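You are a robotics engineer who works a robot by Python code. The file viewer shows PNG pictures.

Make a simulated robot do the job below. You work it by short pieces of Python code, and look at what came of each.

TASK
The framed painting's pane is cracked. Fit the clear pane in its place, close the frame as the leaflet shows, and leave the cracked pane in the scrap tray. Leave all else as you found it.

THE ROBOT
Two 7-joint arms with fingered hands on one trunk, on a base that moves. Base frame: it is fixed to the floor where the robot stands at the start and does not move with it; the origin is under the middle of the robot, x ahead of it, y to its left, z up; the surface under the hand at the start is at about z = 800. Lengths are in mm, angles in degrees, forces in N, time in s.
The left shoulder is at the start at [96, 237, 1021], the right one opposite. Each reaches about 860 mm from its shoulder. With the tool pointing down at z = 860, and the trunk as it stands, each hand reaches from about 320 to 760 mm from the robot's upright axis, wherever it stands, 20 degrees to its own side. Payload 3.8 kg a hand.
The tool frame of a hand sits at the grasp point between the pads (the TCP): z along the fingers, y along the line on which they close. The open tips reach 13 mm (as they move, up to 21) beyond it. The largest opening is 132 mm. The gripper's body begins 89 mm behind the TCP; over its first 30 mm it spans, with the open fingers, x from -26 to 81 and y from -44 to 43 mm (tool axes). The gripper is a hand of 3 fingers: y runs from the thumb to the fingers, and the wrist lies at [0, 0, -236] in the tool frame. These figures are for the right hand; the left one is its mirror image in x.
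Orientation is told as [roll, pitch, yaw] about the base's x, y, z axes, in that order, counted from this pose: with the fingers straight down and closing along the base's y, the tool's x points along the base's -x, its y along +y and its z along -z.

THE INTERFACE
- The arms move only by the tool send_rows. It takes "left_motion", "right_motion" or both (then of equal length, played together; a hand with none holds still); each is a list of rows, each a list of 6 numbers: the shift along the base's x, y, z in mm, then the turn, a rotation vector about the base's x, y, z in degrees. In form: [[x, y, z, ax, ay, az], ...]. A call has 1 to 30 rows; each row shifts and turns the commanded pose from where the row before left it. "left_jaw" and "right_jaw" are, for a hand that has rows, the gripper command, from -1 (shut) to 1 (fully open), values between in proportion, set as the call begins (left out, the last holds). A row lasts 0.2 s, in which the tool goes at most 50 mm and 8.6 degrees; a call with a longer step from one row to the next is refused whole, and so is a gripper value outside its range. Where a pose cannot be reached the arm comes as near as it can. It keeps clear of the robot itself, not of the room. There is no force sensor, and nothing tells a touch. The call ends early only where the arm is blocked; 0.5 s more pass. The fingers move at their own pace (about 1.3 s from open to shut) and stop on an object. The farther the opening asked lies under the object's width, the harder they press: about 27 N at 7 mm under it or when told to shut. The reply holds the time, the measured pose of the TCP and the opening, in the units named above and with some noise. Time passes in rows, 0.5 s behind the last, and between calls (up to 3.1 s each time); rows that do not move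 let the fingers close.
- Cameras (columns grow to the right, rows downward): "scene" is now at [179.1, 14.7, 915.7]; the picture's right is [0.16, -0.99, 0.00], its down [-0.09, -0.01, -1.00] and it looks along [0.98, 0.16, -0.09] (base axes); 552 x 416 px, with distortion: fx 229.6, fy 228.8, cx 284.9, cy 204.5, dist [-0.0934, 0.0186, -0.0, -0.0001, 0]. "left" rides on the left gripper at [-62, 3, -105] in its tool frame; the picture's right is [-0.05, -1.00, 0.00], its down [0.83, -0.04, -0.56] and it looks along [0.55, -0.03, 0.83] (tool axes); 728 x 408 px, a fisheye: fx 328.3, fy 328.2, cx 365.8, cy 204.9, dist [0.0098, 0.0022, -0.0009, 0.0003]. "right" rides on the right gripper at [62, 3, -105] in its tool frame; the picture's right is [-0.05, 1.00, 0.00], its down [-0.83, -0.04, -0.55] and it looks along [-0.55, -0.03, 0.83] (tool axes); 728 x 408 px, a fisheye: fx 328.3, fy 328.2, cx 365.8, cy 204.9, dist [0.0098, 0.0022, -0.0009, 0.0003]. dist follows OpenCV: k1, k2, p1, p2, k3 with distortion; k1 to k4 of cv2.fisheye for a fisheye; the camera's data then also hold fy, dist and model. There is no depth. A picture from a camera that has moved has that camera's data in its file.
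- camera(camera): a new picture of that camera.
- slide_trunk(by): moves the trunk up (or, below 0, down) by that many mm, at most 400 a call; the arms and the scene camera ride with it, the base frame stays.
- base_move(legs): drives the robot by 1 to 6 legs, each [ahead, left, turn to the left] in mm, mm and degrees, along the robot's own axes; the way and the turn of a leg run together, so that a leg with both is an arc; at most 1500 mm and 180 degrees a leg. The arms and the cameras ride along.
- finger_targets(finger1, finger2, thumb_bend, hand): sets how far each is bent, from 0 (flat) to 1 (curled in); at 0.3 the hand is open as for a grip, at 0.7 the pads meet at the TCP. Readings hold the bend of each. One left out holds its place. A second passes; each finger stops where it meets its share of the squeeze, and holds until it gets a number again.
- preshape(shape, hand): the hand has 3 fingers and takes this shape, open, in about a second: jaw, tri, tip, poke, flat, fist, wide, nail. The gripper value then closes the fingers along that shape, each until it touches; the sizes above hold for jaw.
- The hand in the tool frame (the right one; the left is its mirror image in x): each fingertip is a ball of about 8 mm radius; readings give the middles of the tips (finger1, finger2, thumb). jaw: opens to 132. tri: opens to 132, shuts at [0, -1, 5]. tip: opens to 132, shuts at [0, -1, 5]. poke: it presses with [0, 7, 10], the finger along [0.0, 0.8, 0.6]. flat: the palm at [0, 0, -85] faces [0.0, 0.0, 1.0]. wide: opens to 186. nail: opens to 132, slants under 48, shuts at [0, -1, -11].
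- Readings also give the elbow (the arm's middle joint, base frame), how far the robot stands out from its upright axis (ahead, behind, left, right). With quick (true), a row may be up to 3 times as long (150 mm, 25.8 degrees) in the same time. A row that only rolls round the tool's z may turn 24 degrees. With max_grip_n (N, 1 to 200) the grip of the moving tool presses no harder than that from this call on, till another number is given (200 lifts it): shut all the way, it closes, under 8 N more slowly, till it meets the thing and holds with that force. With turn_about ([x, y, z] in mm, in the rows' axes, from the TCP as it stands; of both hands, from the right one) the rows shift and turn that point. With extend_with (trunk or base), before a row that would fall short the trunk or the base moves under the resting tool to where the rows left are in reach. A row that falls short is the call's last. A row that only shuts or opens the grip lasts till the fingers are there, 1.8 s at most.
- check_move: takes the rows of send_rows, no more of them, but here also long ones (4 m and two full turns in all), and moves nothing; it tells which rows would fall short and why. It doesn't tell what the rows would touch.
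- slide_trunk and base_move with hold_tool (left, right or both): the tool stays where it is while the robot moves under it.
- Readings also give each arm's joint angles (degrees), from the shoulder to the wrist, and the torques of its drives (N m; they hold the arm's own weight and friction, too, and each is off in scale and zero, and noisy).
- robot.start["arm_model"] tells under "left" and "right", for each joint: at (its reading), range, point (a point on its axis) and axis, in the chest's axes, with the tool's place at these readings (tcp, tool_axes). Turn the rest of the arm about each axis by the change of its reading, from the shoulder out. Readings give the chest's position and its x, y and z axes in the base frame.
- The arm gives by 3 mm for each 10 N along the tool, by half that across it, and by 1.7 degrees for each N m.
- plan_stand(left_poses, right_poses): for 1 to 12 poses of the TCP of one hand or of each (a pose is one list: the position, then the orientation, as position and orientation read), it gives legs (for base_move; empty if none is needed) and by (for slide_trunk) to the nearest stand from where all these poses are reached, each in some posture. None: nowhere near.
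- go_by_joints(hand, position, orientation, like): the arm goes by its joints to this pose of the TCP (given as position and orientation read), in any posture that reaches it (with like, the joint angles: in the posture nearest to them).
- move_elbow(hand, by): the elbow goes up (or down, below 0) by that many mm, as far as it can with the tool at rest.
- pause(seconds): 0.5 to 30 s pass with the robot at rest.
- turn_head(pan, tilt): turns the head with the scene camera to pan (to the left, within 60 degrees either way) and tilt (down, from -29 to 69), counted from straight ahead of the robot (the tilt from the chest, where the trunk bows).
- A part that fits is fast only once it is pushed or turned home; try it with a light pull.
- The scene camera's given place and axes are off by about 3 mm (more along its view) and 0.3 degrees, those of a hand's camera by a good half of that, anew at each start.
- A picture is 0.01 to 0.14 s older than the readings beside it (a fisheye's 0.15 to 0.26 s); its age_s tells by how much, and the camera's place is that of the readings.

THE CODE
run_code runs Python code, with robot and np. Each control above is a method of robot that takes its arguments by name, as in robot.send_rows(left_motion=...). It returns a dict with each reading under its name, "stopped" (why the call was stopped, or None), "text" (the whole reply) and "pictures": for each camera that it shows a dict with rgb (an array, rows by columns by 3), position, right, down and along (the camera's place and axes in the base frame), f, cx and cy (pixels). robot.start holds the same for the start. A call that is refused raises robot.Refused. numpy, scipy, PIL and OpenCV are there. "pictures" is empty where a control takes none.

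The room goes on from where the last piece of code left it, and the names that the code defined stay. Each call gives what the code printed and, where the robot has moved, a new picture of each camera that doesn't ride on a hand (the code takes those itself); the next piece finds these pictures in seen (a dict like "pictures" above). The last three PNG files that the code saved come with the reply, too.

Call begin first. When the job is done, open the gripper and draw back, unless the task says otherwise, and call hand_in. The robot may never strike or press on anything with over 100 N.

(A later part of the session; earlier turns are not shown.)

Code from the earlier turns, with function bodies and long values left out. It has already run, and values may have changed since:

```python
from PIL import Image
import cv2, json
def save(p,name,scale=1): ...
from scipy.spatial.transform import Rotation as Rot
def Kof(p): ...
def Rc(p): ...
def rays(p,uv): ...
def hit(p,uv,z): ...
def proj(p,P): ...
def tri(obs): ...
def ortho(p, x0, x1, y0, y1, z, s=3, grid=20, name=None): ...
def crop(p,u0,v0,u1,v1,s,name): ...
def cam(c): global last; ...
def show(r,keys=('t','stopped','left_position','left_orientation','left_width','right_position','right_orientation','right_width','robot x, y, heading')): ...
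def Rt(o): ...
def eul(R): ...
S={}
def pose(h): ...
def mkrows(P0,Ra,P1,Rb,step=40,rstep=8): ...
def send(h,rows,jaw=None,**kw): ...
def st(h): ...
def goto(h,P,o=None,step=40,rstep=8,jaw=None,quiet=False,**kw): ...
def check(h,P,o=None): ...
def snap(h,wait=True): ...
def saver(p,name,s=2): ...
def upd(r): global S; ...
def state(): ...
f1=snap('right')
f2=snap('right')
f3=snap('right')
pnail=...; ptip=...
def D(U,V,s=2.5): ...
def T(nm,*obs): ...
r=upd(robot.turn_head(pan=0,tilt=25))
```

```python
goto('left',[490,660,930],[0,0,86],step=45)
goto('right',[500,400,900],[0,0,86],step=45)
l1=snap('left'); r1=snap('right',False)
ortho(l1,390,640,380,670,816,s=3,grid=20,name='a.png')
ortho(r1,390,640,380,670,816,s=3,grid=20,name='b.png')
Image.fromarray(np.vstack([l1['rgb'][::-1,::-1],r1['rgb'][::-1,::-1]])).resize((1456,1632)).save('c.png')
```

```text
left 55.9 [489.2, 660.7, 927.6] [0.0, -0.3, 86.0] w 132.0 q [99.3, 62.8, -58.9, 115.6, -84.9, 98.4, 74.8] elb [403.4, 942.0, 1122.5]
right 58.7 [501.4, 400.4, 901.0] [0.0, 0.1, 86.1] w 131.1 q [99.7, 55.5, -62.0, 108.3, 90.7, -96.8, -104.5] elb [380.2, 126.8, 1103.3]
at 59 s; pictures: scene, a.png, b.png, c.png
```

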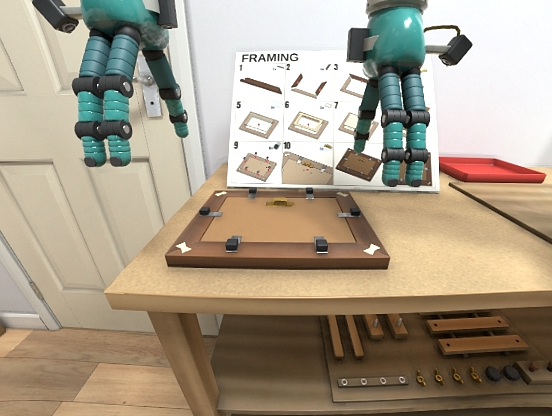

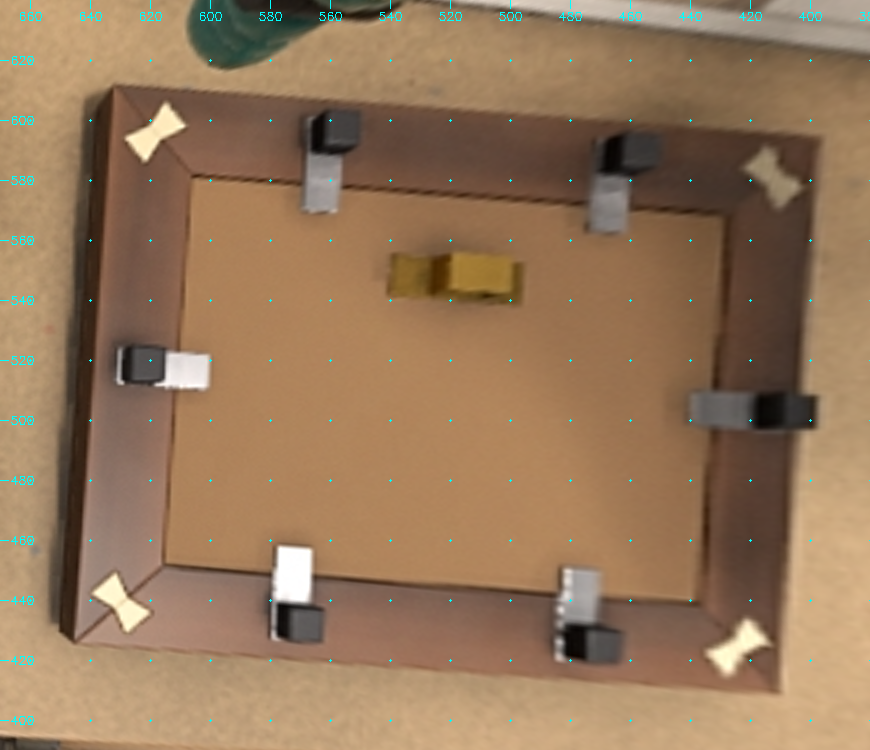

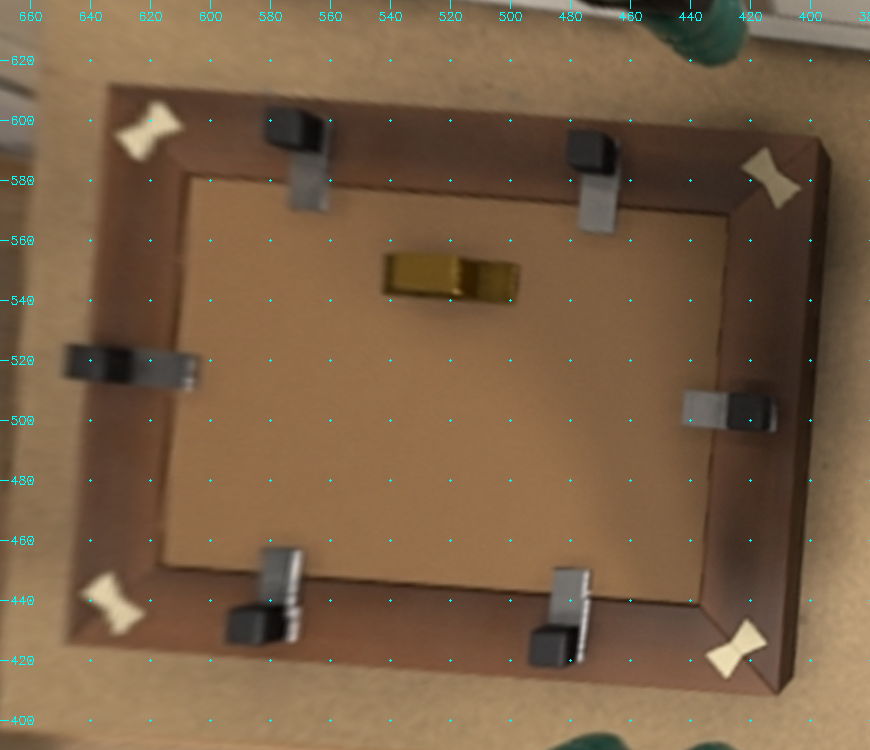

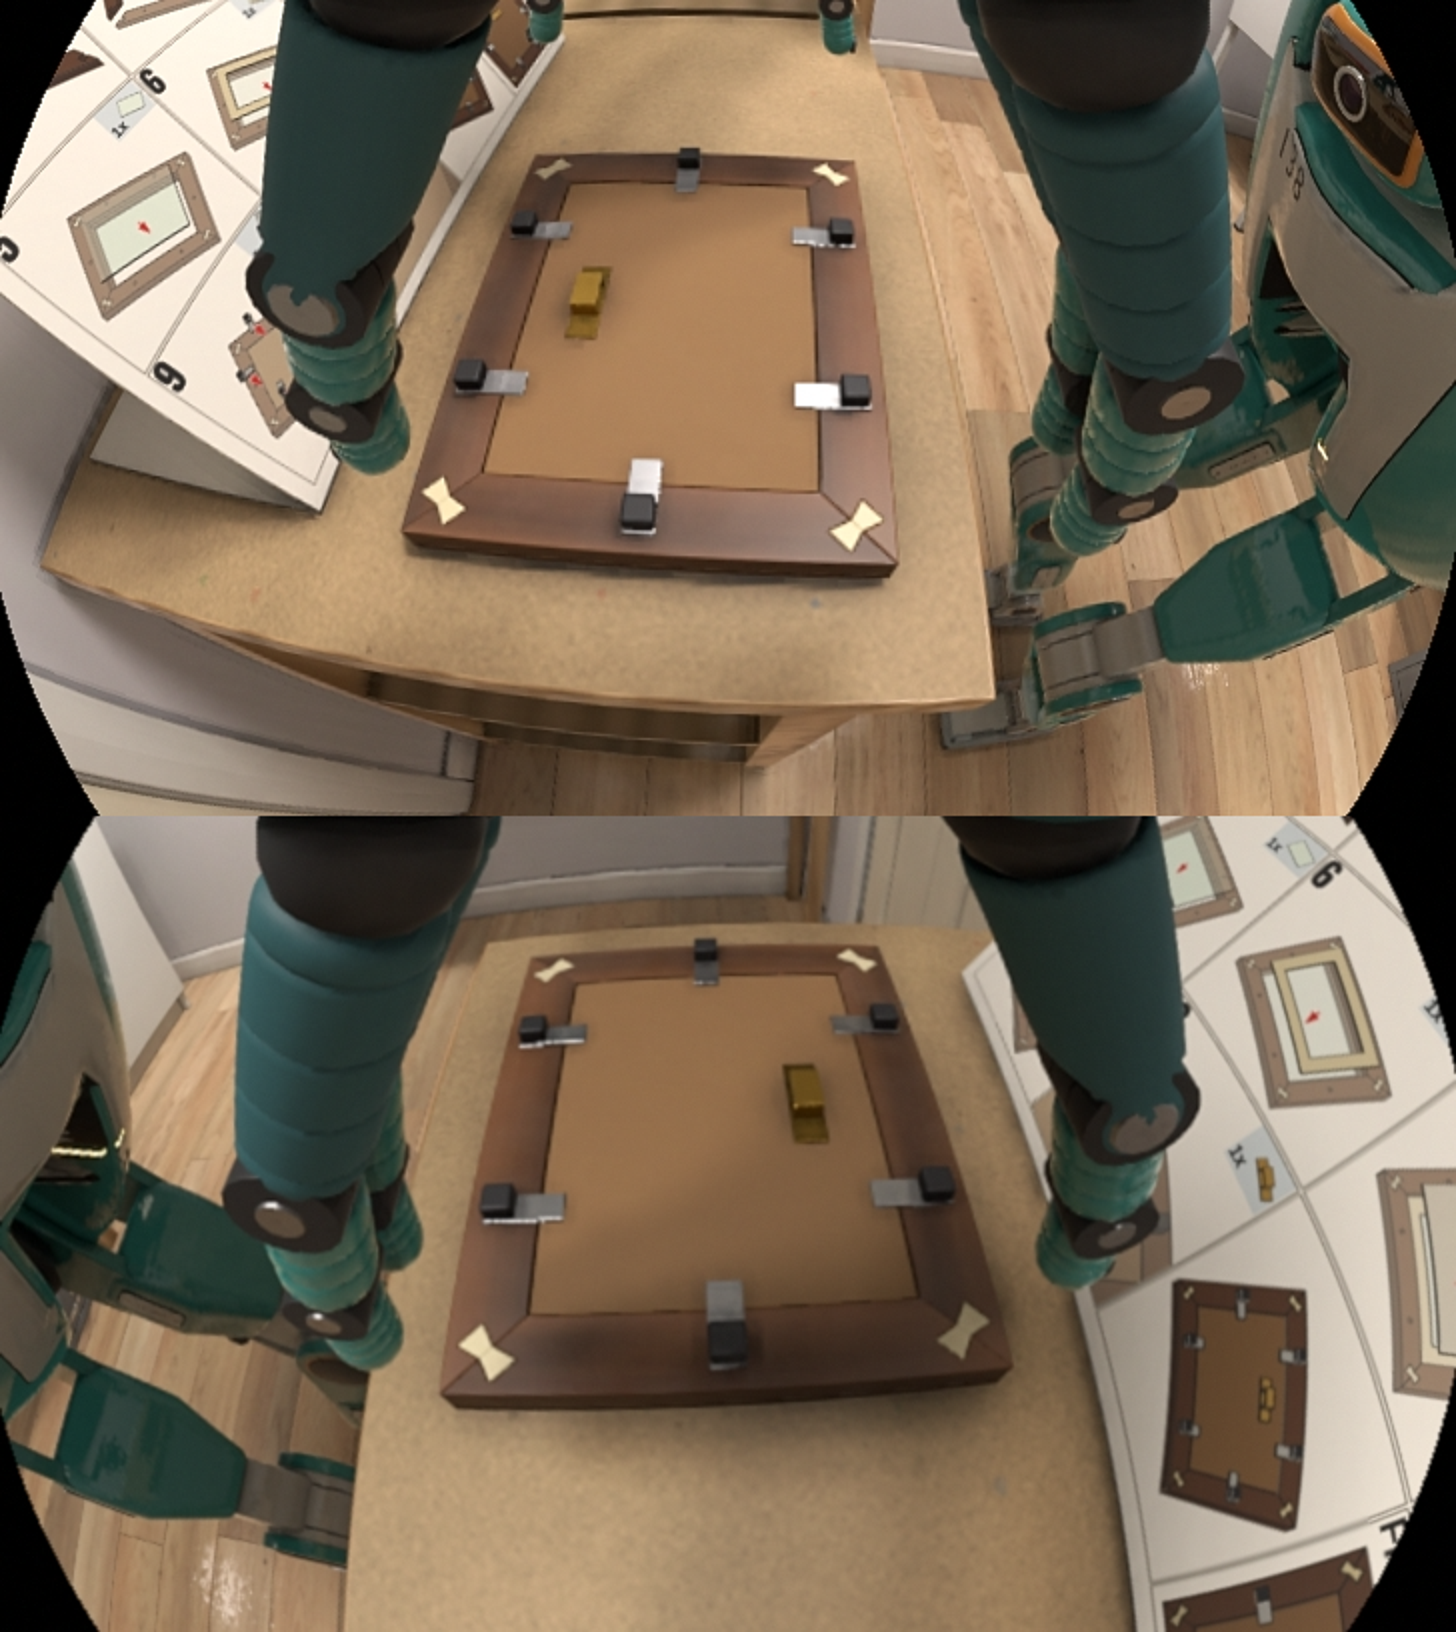

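```python
ZF=816.5
def R2(a): a=np.radians(a); return np.array([[np.cos(a),-np.sin(a)],[np.sin(a),np.cos(a)]])
F=np.array([510.4,521.6,-4.1])
def fw(u,v,z=ZF,Fr=None):
    Fr=F if Fr is None else Fr
    return np.r_[Fr[:2]+R2(Fr[2])@[u,v],z]
def wf(P,Fr=None):
    Fr=F if Fr is None else Fr
    return R2(-Fr[2])@(np.array(P[:2])-Fr[:2])
def orthoF(p,u0,u1,v0,v1,z=ZF,s=4,grid=10,name=None,Fr=None,outline=False):
    Fr=F if Fr is None else Fr
    W=int((v1-v0)*s);H=int((u1-u0)*s)
    V,U=np.meshgrid(v1-(np.arange(W)+.5)/s,u1-(np.arange(H)+.5)/s)
    XY=np.c_[U.ravel(),V.ravel()]@R2(Fr[2]).T+Fr[:2]
    uv=proj(p,np.c_[XY,np.full(len(XY),z)]).astype(np.float32)
    im=np.ascontiguousarray(cv2.remap(p['rgb'],uv[:,0].reshape(H,W),uv[:,1].reshape(H,W),cv2.INTER_CUBIC))
    if grid:
        for x in np.arange(np.ceil(u0/grid)*grid,u1,grid):
            vv=int((u1-x)*s); cv2.putText(im,str(int(x)),(2,vv+4),0,0.35,(0,255,255),1)
            for y in np.arange(np.ceil(v0/grid)*grid,v1,grid): cv2.circle(im,(int((v1-y)*s),vv),1,(0,255,255),-1)
        for y in np.arange(np.ceil(v0/grid)*grid,v1,grid):
            cv2.putText(im,str(int(y)),(int((v1-y)*s)-10,10),0,0.35,(0,255,255),1)
    if name: Image.fromarray(im).save(name)
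    return im
KEY=np.array([[79,104],[79,-104],[-79,104],[-79,-104]],float)
from scipy import ndimage as ndi
def keys(p,Fr=None,rad=14,z=None):
    out=[]
    z=ZF if z is None else z
    for k in KEY:
        im=orthoF(p,k[0]-rad,k[0]+rad,k[1]-rad,k[1]+rad,z=z,s=4,grid=0,Fr=Fr).astype(float)
        g=im[...,1]; ratio=(im[...,1]+1)/(im[...,0]+1)
        m=(ratio>0.86)&(ratio<1.03)&(im[...,2]<im[...,1]*0.97)&(g>70)
        lab,n=ndi.label(m); best=None
        for i in range(1,n+1):
            a=(lab==i); A=a.sum()/16
            if a[0].any() or a[-1].any() or a[:,0].any() or a[:,-1].any(): continue
            if 110<A<260:
                yy,xx=np.nonzero(a); best=(k[0]+rad-(yy.mean()+.5)/4,k[1]+rad-(xx.mean()+.5)/4,A)
        out.append(best)
    return out
def fitF(ps,Fr=None,rad=14,verbose=True):
    Fr=F.copy() if Fr is None else np.array(Fr,float)
    A=[];B=[]
    for p in ps:
        ks=keys(p,Fr,rad)
        if verbose: print([None if k is None else np.round(k,1).tolist() for k in ks])
        for k0,k in zip(KEY,ks):
            if k: A.append(k0);B.append(fw(k[0],k[1],Fr=Fr)[:2])
    A=np.array(A);B=np.array(B)
    if len(A)<2 or np.ptp(A,axis=0).max()<1: print('too few keys'); return Fr
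    a=A-A.mean(0);b=B-B.mean(0)
    th=np.degrees(np.arctan2((a[:,0]*b[:,1]-a[:,1]*b[:,0]).sum(),(a*b).sum()))
    c=B.mean(0)-R2(th)@A.mean(0)
    return np.r_[c,th]
print(fitF([l1]),fitF([r1]),fitF([f1]))
F=fitF([l1,r1]); F0=F.copy(); print(F)
orthoF(r1,-100,100,-130,0,s=5,name='a.png');orthoF(r1,-30,30,-130,-70,z=826.5,s=12,grid=5,name='b.png');
```

```text
[[78.2, 102.6, 152.6], [77.9, -103.2, 127.6], [-78.7, 103.1, 153.8], [-78.6, -102.8, 159.4]]
[[78.6, 103.8, 169.9], [77.7, -103.4, 143.2], [-78.8, 104.9, 162.9], [-79.2, -103.4, 161.9]]
[None, [76.9, -105.9, 151.4], None, [-78.4, -105.5, 157.6]]
[510.08265324 521.51945924  -4.18487511] [510.00107062 522.11555932  -4.27649819] [509.74798278 519.92322641  -4.2291318 ]
[[78.2, 102.6, 152.6], [77.9, -103.2, 127.6], [-78.7, 103.1, 153.8], [-78.6, -102.8, 159.4]]
[[78.6, 103.8, 169.9], [77.7, -103.4, 143.2], [-78.8, 104.9, 162.9], [-79.2, -103.4, 161.9]]
[510.04186193 521.81750928  -4.23084853]
at 59 s; pictures: a.png, b.png
```

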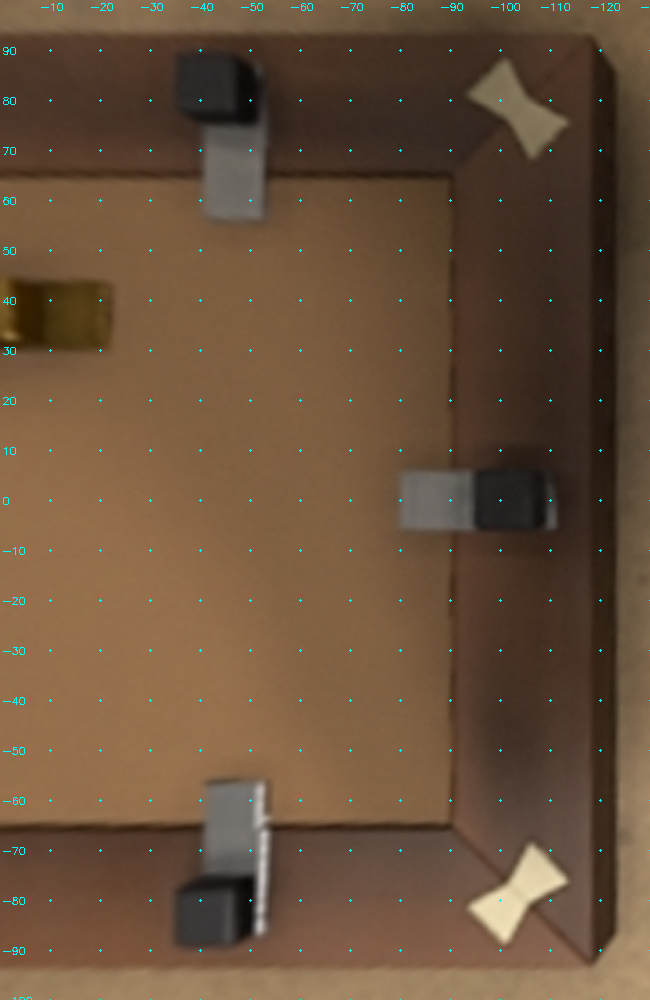

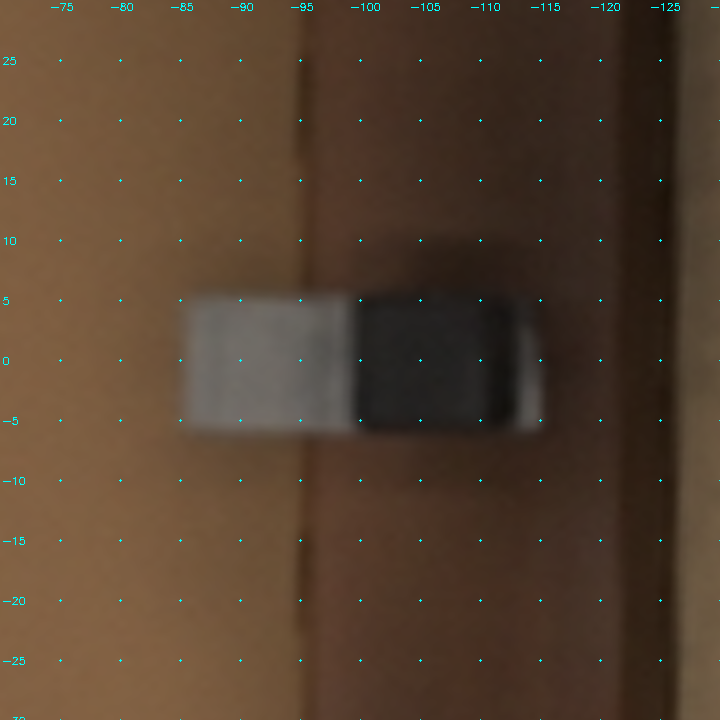

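```python
KEY=np.array([[78.5,103.4],[78.5,-103.4],[-78.5,103.4],[-78.5,-103.4]],float)
CL={'R':(0,-105.3),'L':(0,105.3),'NR':(-80.3,-47),'NL':(-80.3,47),'FR':(80.3,-47),'FL':(80.3,47)}
def J(w): return w/66-1
def fine(h,P,o=None,n=2,tol=0.6,step=20,**kw):
    for i in range(n):
        P0,Ra=pose(h)
        Rb=Ra if o is None else (Rt(o) if np.ndim(o)==1 else o)
        if np.linalg.norm(P0-P)<tol and np.linalg.norm(Rot.from_matrix(Rb@Ra.T).as_rotvec(degrees=True))<0.6: break
        goto(h,P,o,step=step,quiet=True,**kw)
    st(h)
def tips(h):
    P,R=pose(h); return np.round(P+np.array(S[h+'_fingertips'])@R.T,1)
yaw=F[2]+90
goto('right',fw(*CL['R'],850),[0,0,yaw],jaw=J(30),step=20)
state()
fine('right',fw(*CL['R'],836),[0,0,yaw])
print(tips('right'),fw(*CL['R']))
r1=snap('right'); saver(r1,'a.png',2)
l1=cam('left'); saver(l1,'b.png',2)
```

```text
right 60.3 [501.1, 416.3, 850.5] [0.2, 0.2, 85.8] w 86.2 q [97.2, 52.3, -66.3, 107.4, 85.7, -92.3, -103.1] elb [386.0, 141.2, 1078.4]
right 62.5 [500.8, 418.7, 836.5] [0.1, 0.3, 85.9] w 30.0 q [96.0, 51.2, -67.2, 106.5, 84.1, -91.3, -103.2] elb [386.4, 143.1, 1068.8]
[[476.4 408.  830.8]
 [479.6 432.1 831.2]
 [524.3 417.  831.7]] [502.27333875 416.80446224 816.5       ]
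at 63 s; pictures: scene, a.png, b.png
```

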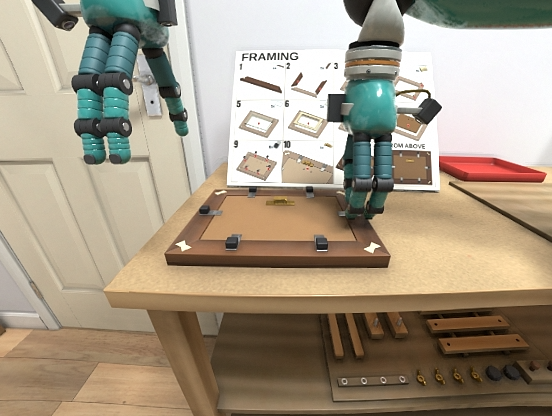

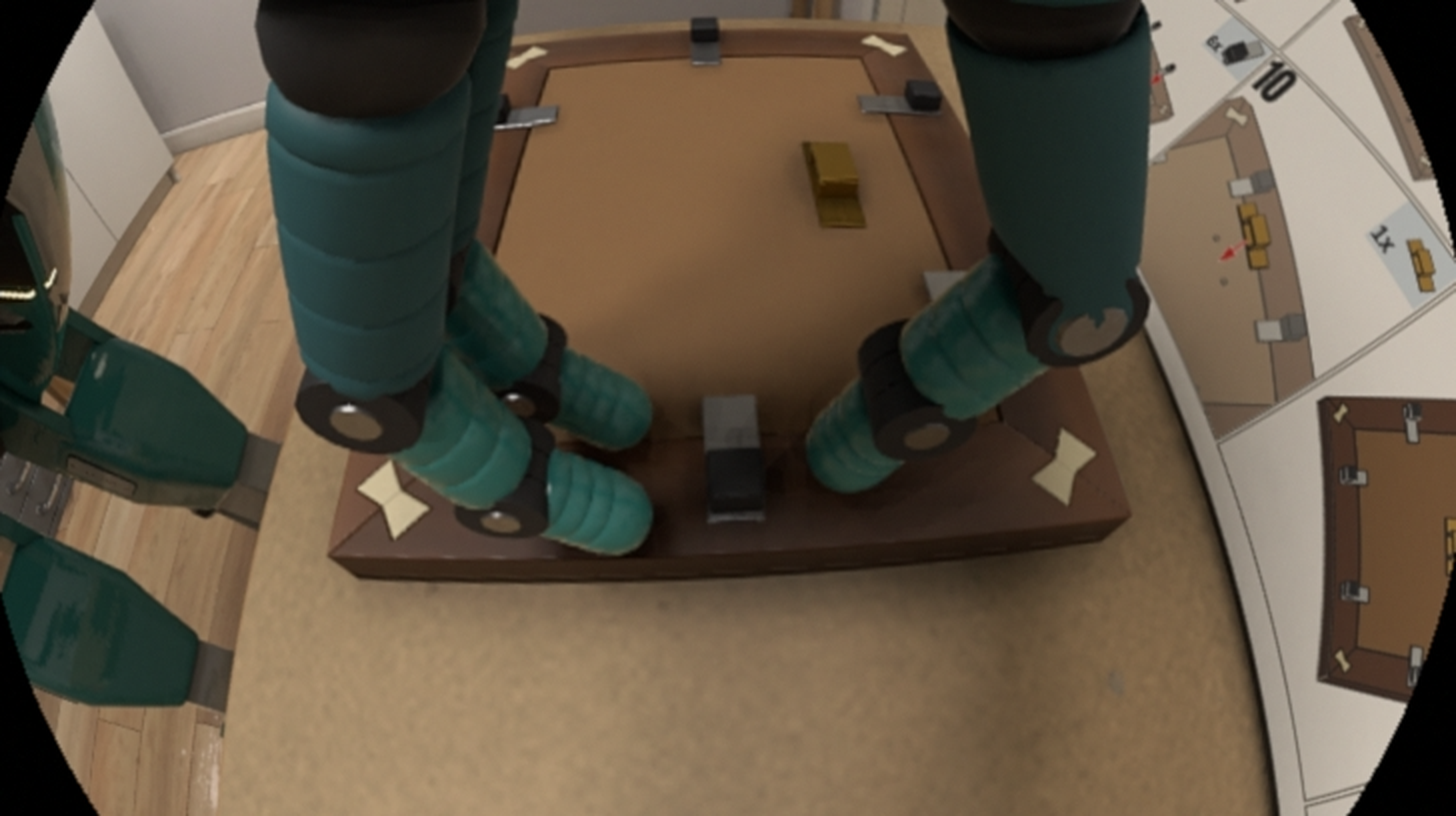

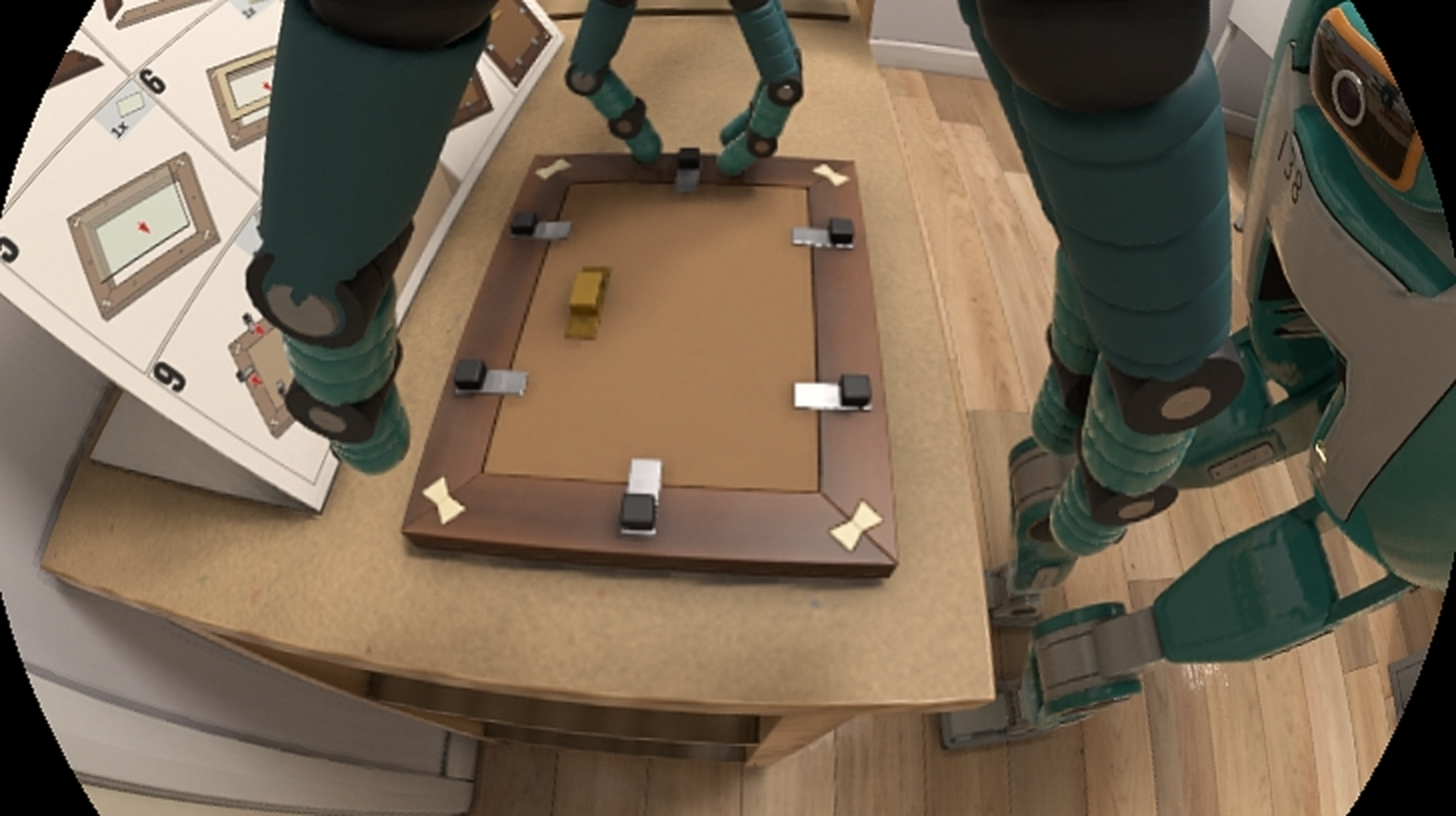

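```python
for i in range(5):
    state(); print(S['right_position'],S['right_orientation'],S['left_position'],S['right_joint torques'])
for d in [(1,0,0),(0,-1,0),(0,-1,0),(0,0,-1),(0,0,0)]:
    send('right',[list(d)+[0,0,0]]); print(d,S['t'],S['right_position'],S['right_orientation'],S['right_joint torques'])
```

```text
[500.7, 418.6, 836.7] [0.1, 0.3, 85.9] [489.3, 660.6, 927.7] [14.96, 4.9, 6.33, -0.76, 0.06, 0.03, 0.07]
[500.7, 418.5, 836.7] [0.1, 0.3, 85.9] [489.3, 660.6, 927.7] [15.02, 4.68, 6.29, -0.66, 0.07, 0.02, 0.13]
[500.7, 418.5, 836.7] [0.1, 0.3, 85.9] [489.3, 660.6, 927.7] [15.05, 4.48, 6.21, -0.57, 0.05, -0.01, 0.13]
[500.7, 418.6, 836.7] [0.1, 0.3, 85.9] [489.3, 660.6, 927.7] [14.97, 4.43, 6.35, -0.53, 0.07, 0.02, 0.08]
[500.7, 418.6, 836.7] [0.1, 0.3, 85.9] [489.3, 660.6, 927.7] [14.82, 4.5, 6.01, -0.75, 0.07, 0.01, 0.09]
(1, 0, 0) 66.1 [501.9, 417.5, 835.6] [0.1, 0.3, 85.9] [15.15, 4.09, 6.11, -0.8, 0.09, 0.04, 0.07]
(0, -1, 0) 66.4 [501.9, 417.6, 835.7] [0.1, 0.3, 85.9] [15.15, 4.23, 6.12, -0.53, 0.04, 0.05, 0.13]
(0, -1, 0) 67.0 [503.5, 417.1, 835.5] [0.0, 0.3, 85.9] [14.44, 4.79, 6.48, -0.51, 0.06, 0.03, 0.06]
(0, 0, -1) 67.3 [503.8, 416.1, 833.8] [0.1, 0.3, 85.9] [14.57, 4.22, 6.06, -0.79, 0.01, 0.1, 0.08]
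(0, 0, 0) 67.6 [503.8, 416.1, 833.7] [0.1, 0.3, 85.9] [14.72, 4.07, 6.07, -0.75, 0.03, 0.03, 0.1]
at 68 s; pictures: scene
```

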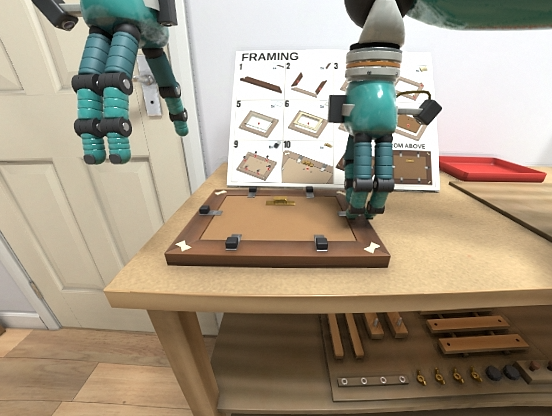

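```python
def fine(h,P,o=None,n=4,tol=0.9,step=20,gain=0.7,quiet=False,**kw):
    P=np.array(P,float)
    for i in range(n):
        P0,Ra=pose(h)
        Rb=Ra if o is None else (Rt(o) if np.ndim(o)==1 else o)
        e=P-P0; rv=Rot.from_matrix(Rb@Ra.T).as_rotvec(degrees=True)
        if np.linalg.norm(e)<tol and np.linalg.norm(rv)<0.7: break
        if np.linalg.norm(e)>4 or np.linalg.norm(rv)>3: rows=mkrows(P0,Ra,P,Rb,step)
        else: rows=[list(np.r_[e*gain,rv*gain])]
        r=send(h,rows+[[0]*6],**kw)
        if r['stopped']: break
    if not quiet: st(h)
fine('right',fw(*CL['R'],829.7),[0,0,yaw])
print(tips('right'))
r=send('right',[[0]*6],jaw=-1,max_grip_n=15); st('right'); print(tips('right'),S['right_bend'],S['right_joint torques'])
r1=snap('right')
r=send('right',[[0,0,0,0,0,-3]]*4+[[0]*6]); st('right'); print(tips('right'),S['right_joint torques'])
r2=snap('right'); l2=cam('left')
Image.fromarray(np.vstack([r1['rgb'][::-1,::-1],r2['rgb'][::-1,::-1]])).resize((1456,1632)).save('c.png')
print(fitF([l2]))
orthoF(l2,-100,100,-130,130,s=4,name='a.png');
```

```text
right 69.9 [502.4, 416.9, 831.2] [-0.2, -0.1, 85.6] w 30.5 q [95.2, 51.6, -67.2, 107.1, 83.2, -90.5, -103.1] elb [384.2, 141.1, 1068.9]
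[[477.9 406.4 825.3]
 [480.1 430.6 825.4]
 [527.5 414.5 826.8]]
right 70.6 [503.7, 416.1, 830.9] [-0.4, -0.1, 85.7] w 17.7 q [95.2, 51.7, -67.2, 107.1, 83.0, -90.5, -103.0] elb [384.2, 141.1, 1068.9]
[[486.3 405.3 825.9]
 [488.7 429.3 825.4]
 [522.4 415.3 826.4]] [0.64, 0.65, 0.65] [12.71, 3.99, 4.24, 0.2, 0.55, -0.13, 0.12]
right 72.7 [501.1, 416.5, 830.9] [0.2, 0.0, 73.9] w 7.9 q [94.6, 51.4, -66.6, 106.8, 83.2, -91.1, -91.6] elb [384.7, 137.4, 1060.7]
[[497.2 405.6 829.3]
 [493.  431.4 825.9]
 [513.  413.2 827.3]] [13.44, 4.3, 5.48, -0.78, 0.12, 0.5, 0.38]
[[79.1, 101.5, 154.7], [76.3, -104.6, 133.3], [-77.9, 105.0, 159.2], [-80.5, -100.8, 166.8]]
[509.31667357 522.16352753  -5.19927618]
at 73 s; pictures: scene, c.png, a.png
```

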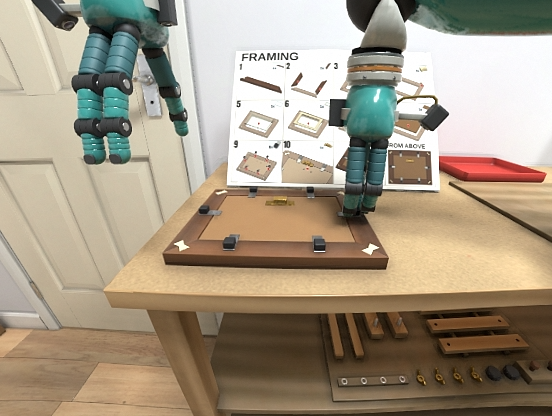

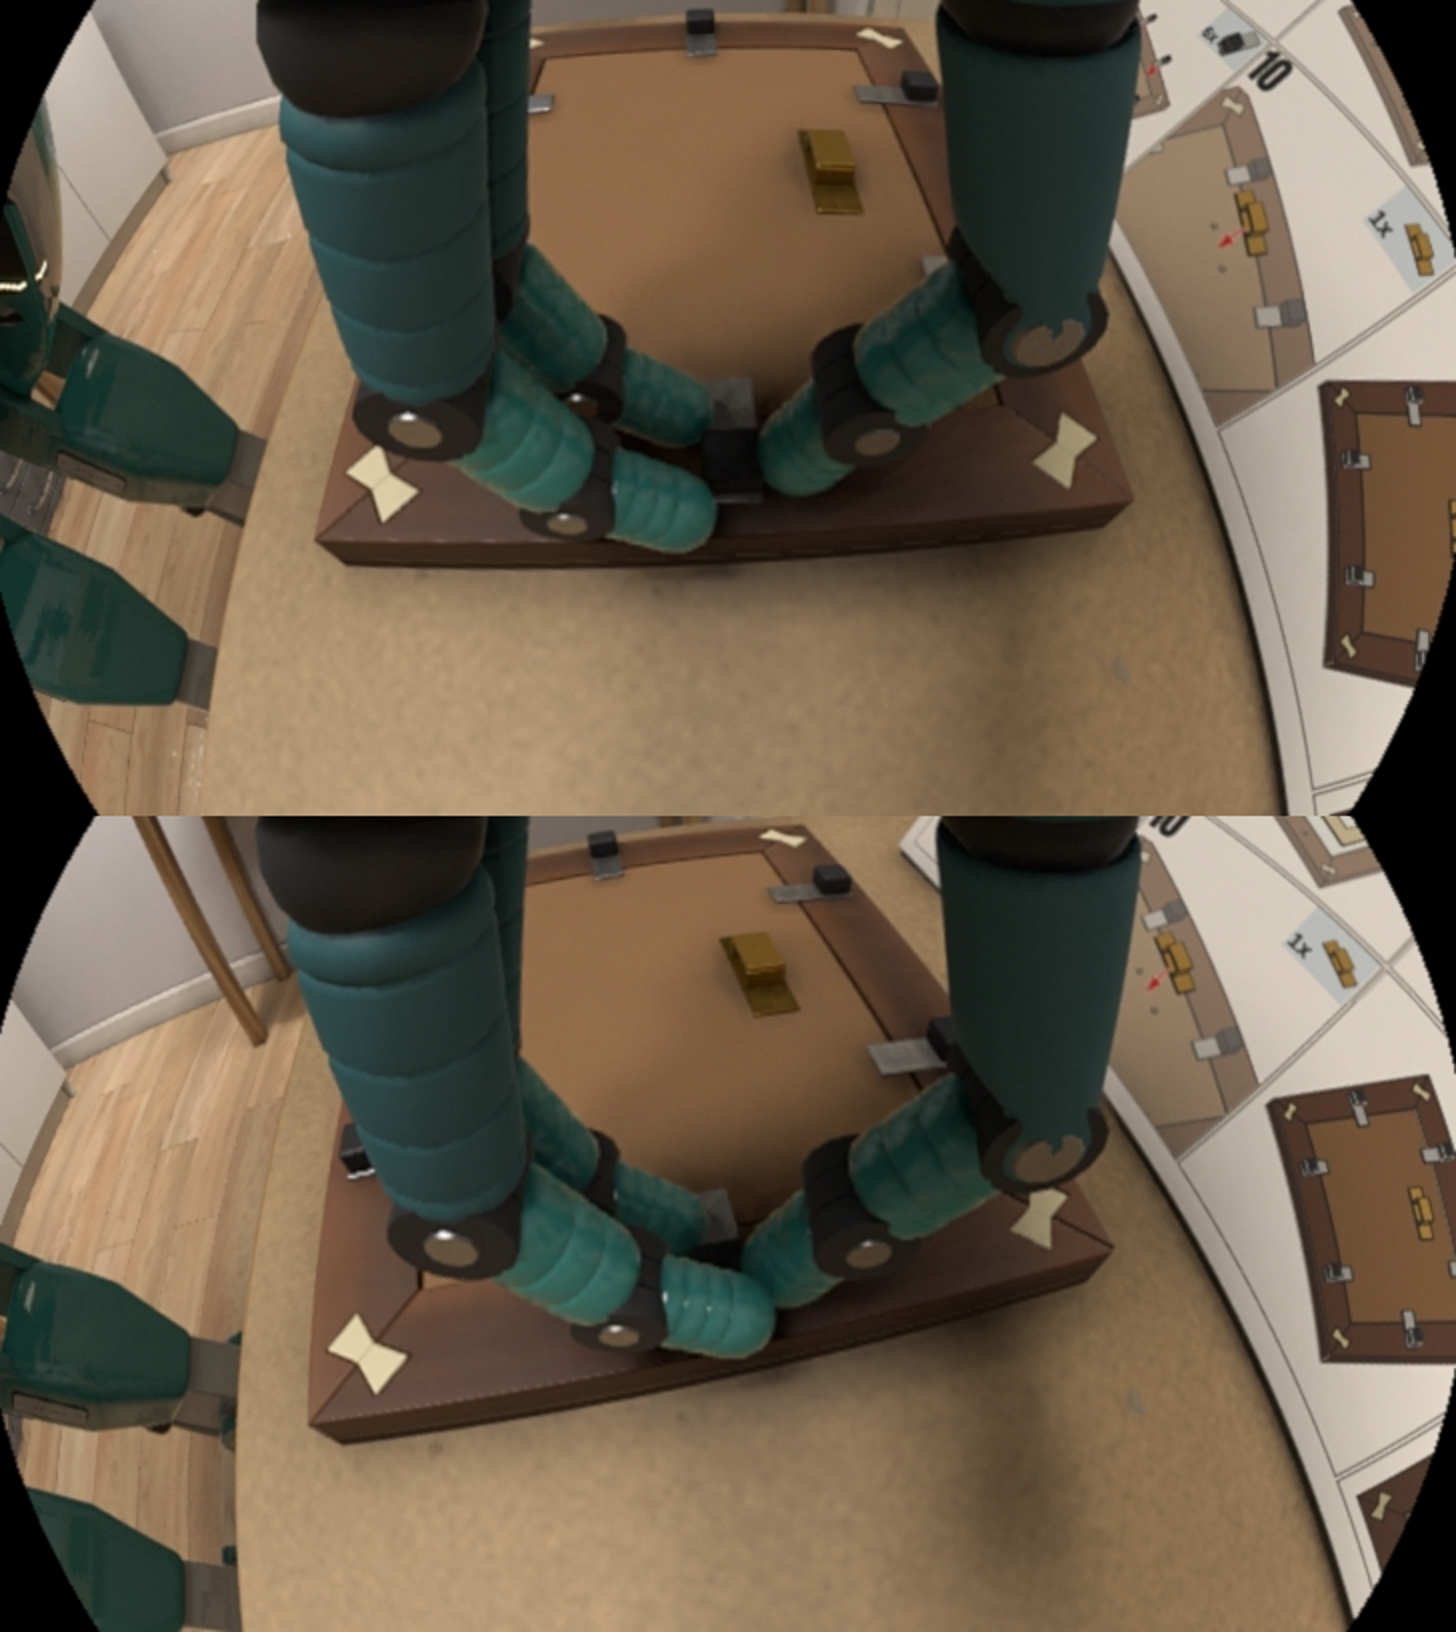

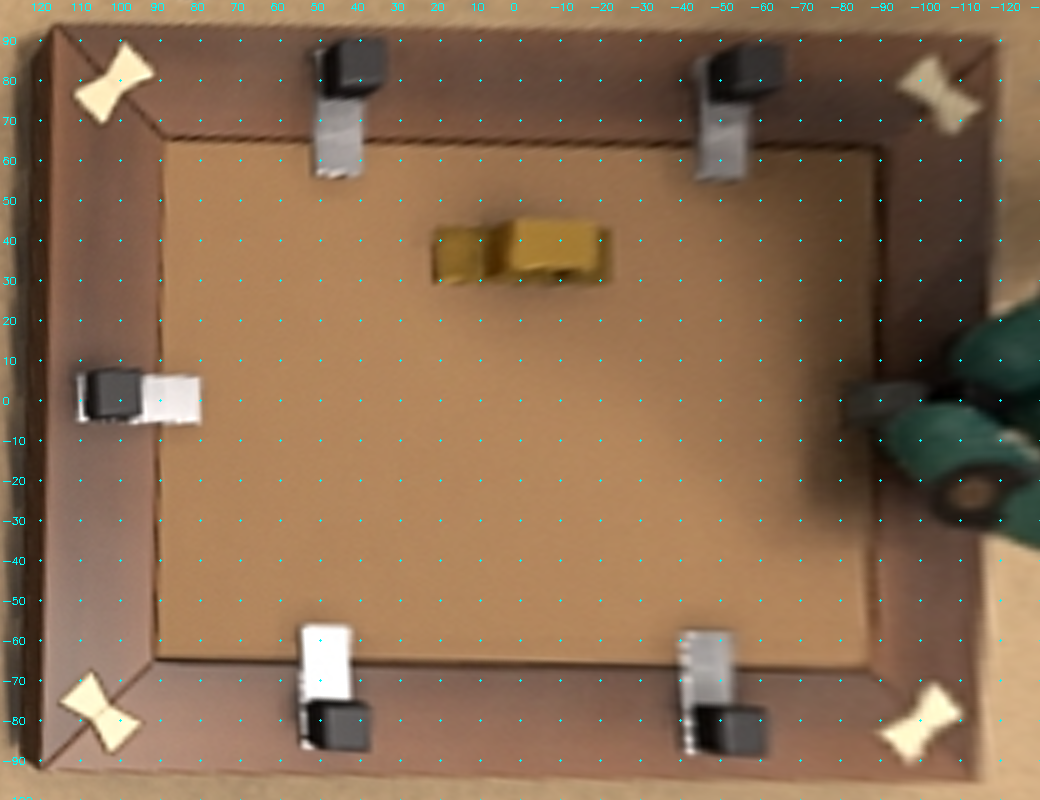

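```python
send('right',[[0]*6],jaw=J(40)); 
goto('right',fw(*CL['R'],875),[0,0,yaw],step=15)
r2=snap('right'); l2=cam('left')
F=fitF([l2,r2]); print(F)
orthoF(r2,-40,40,-130,-60,s=10,grid=5,name='a.png'); saver(r2,'b.png')
```

```text
right 75.8 [502.1, 416.1, 872.1] [-0.2, 0.2, 86.3] w 39.7 q [98.6, 52.6, -64.2, 107.6, 87.3, -94.7, -103.3] elb [384.5, 140.6, 1088.4]
[[79.0, 102.0, 151.0], None, None, None]
[[79.4, 100.0, 169.5], None, [-76.3, 107.0, 161.8], None]
[507.36579628 522.72182508  -6.42916922]
at 76 s; pictures: scene, a.png, b.png
```

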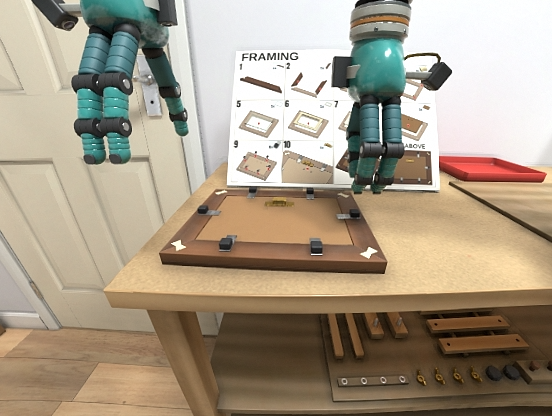

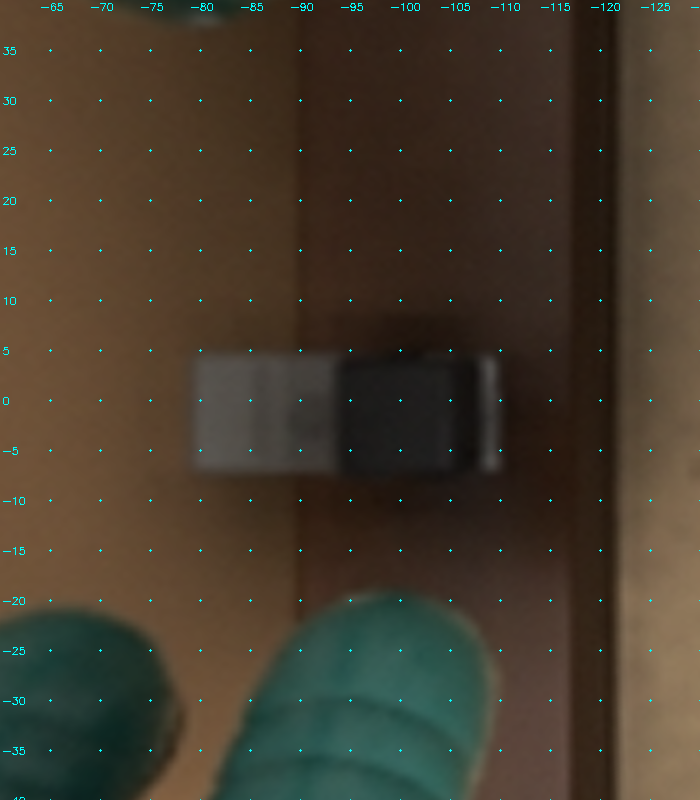

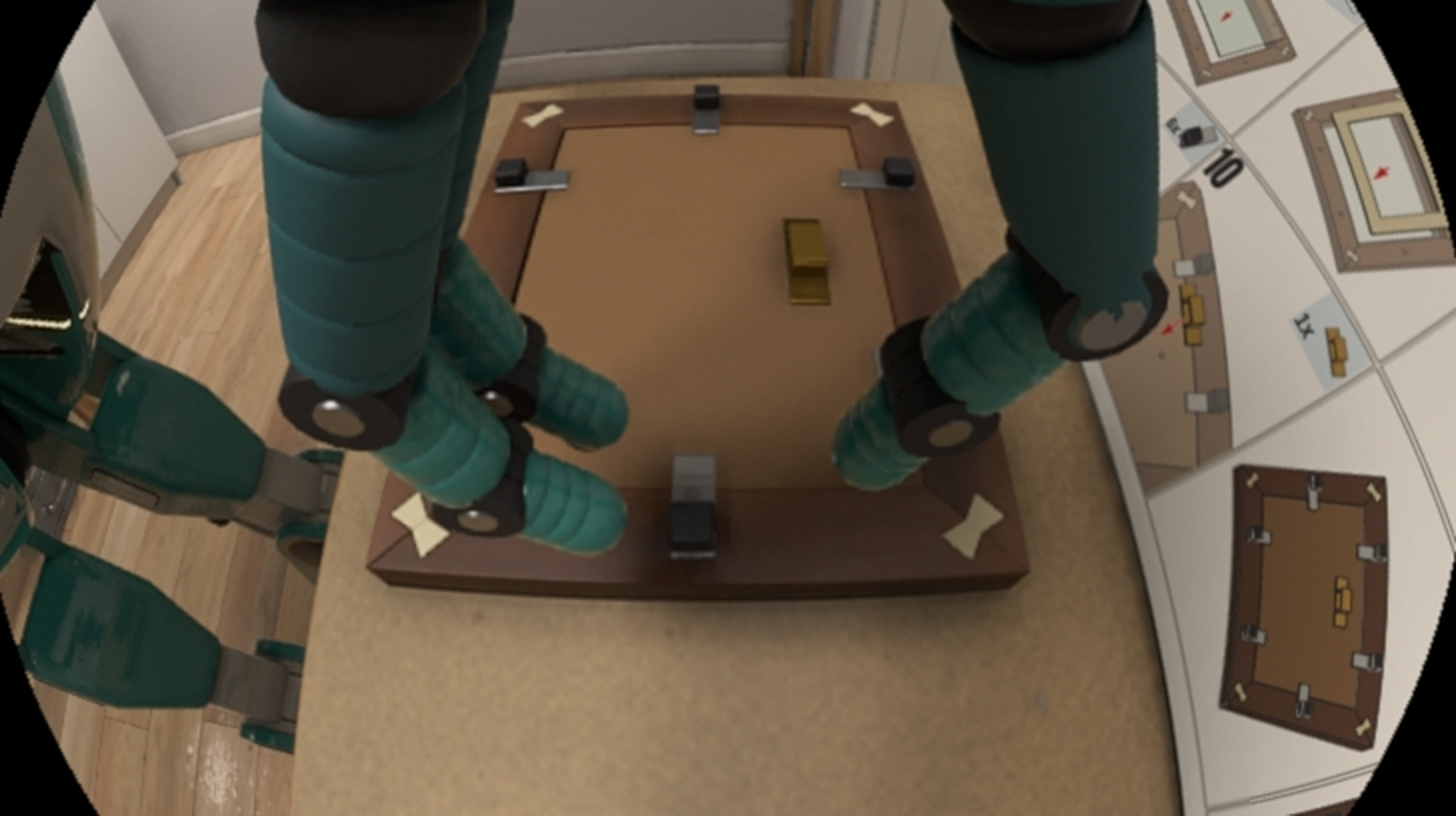

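```python
F=fitF([l2,r2],rad=18); print(F)
goto('right',[490,520,960],[0,0,90],step=40,jaw=J(12))
Rl=Rot.from_euler('x',-40,degrees=True).as_matrix()@Rt([0,0,90])
print(eul(Rl), Rl@[0.55,-0.03,0.83], Rl@[-62,3,-105])
check('left',[490,580,935],Rl)
```

```text
[[77.8, 104.4, 151.4], [76.0, -101.4, 129.6], [-79.2, 104.9, 153.1], [-80.4, -100.9, 163.9]]
[[78.2, 102.4, 169.5], [76.3, -102.7, 139.9], [-77.6, 103.4, 161.3], None]
[506.32394586 523.88565467  -6.86807401]
right 77.5 [490.5, 519.5, 959.0] [0.0, -0.1, 89.7] w 12.1 q [111.8, 37.9, -62.1, 97.8, 94.7, -101.6, -97.7] elb [421.6, 235.4, 1136.3]
[-1.27222187e-14  4.00000000e+01  9.00000000e+01] [ 0.03       -0.95483816 -0.2822837 ] [ -3.         114.98745449  40.58183473]
every row is in reach
left fingertips at the last pose, as now bent (base frame): [[416.0, 586.0, 926.0], [416.0, 567.0, 941.0], [565.0, 578.0, 934.0]]
at 77 s; pictures: scene
```

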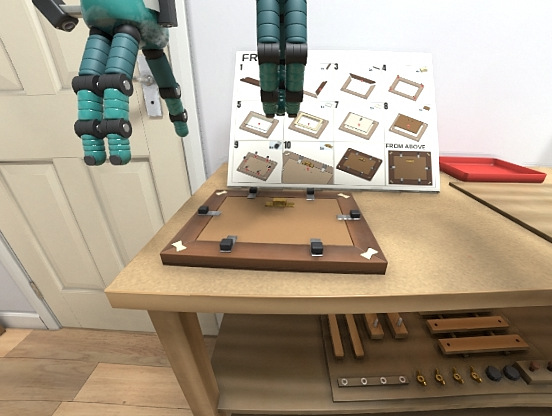

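```python
goto('left',[490,560,915],Rl,step=30)
def orthoP(p,O,ex,ey,w,h,s=6,grid=10,name=None):
    O,ex,ey=map(lambda a:np.array(a,float),(O,ex,ey))
    W=int(w*s);H=int(h*s)
    A,B=np.meshgrid((np.arange(W)+.5)/s-w/2,h/2-(np.arange(H)+.5)/s)
    uv=proj(p,O+A.reshape(-1,1)*ex+B.reshape(-1,1)*ey).astype(np.float32)
    im=np.ascontiguousarray(cv2.remap(p['rgb'],uv[:,0].reshape(H,W),uv[:,1].reshape(H,W),cv2.INTER_CUBIC))
    if grid:
        for a in np.arange(np.ceil(-w/2/grid)*grid,w/2,grid):
            cv2.putText(im,str(int(a)),(int((a+w/2)*s)-8,10),0,0.35,(255,0,255),1)
            for b in np.arange(np.ceil(-h/2/grid)*grid,h/2,grid): cv2.circle(im,(int((a+w/2)*s),int((h/2-b)*s)),1,(255,0,255),-1)
        for b in np.arange(np.ceil(-h/2/grid)*grid,h/2,grid): cv2.putText(im,str(int(b)),(2,int((h/2-b)*s)+4),0,0.35,(255,0,255),1)
    if name: Image.fromarray(im).save(name)
    return im
pl=snap('left'); P,R=pose('right'); print(S['right_fingertips'])
a=orthoP(pl,P+[0,6,20],[-1,0,0],[0,0,1],140,90,s=8)
upd(robot.preshape(shape='nail',hand='right')); send('right',[[0]*6],jaw=J(12))
pl2=snap('left'); P,R=pose('right'); print(S['right_fingertips'])
b=orthoP(pl2,P+[0,6,20],[-1,0,0],[0,0,1],140,90,s=8)
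Image.fromarray(np.vstack([a,b])).save('a.png')
```

```text
left 79.0 [492.3, 559.1, 917.7] [0.3, 40.4, 90.3] w 132.0 q [79.4, 65.0, -46.5, 118.3, -82.2, 62.1, 69.1] elb [371.8, 979.8, 1045.5]
[[12.1, 14.2, 4.6], [-12.3, 13.9, 3.7], [0.0, -15.1, 4.1]]
[[12.0, 13.6, -11.6], [-12.3, 13.6, -11.1], [0.3, -14.8, -12.7]]
at 84 s; pictures: scene, a.png
```

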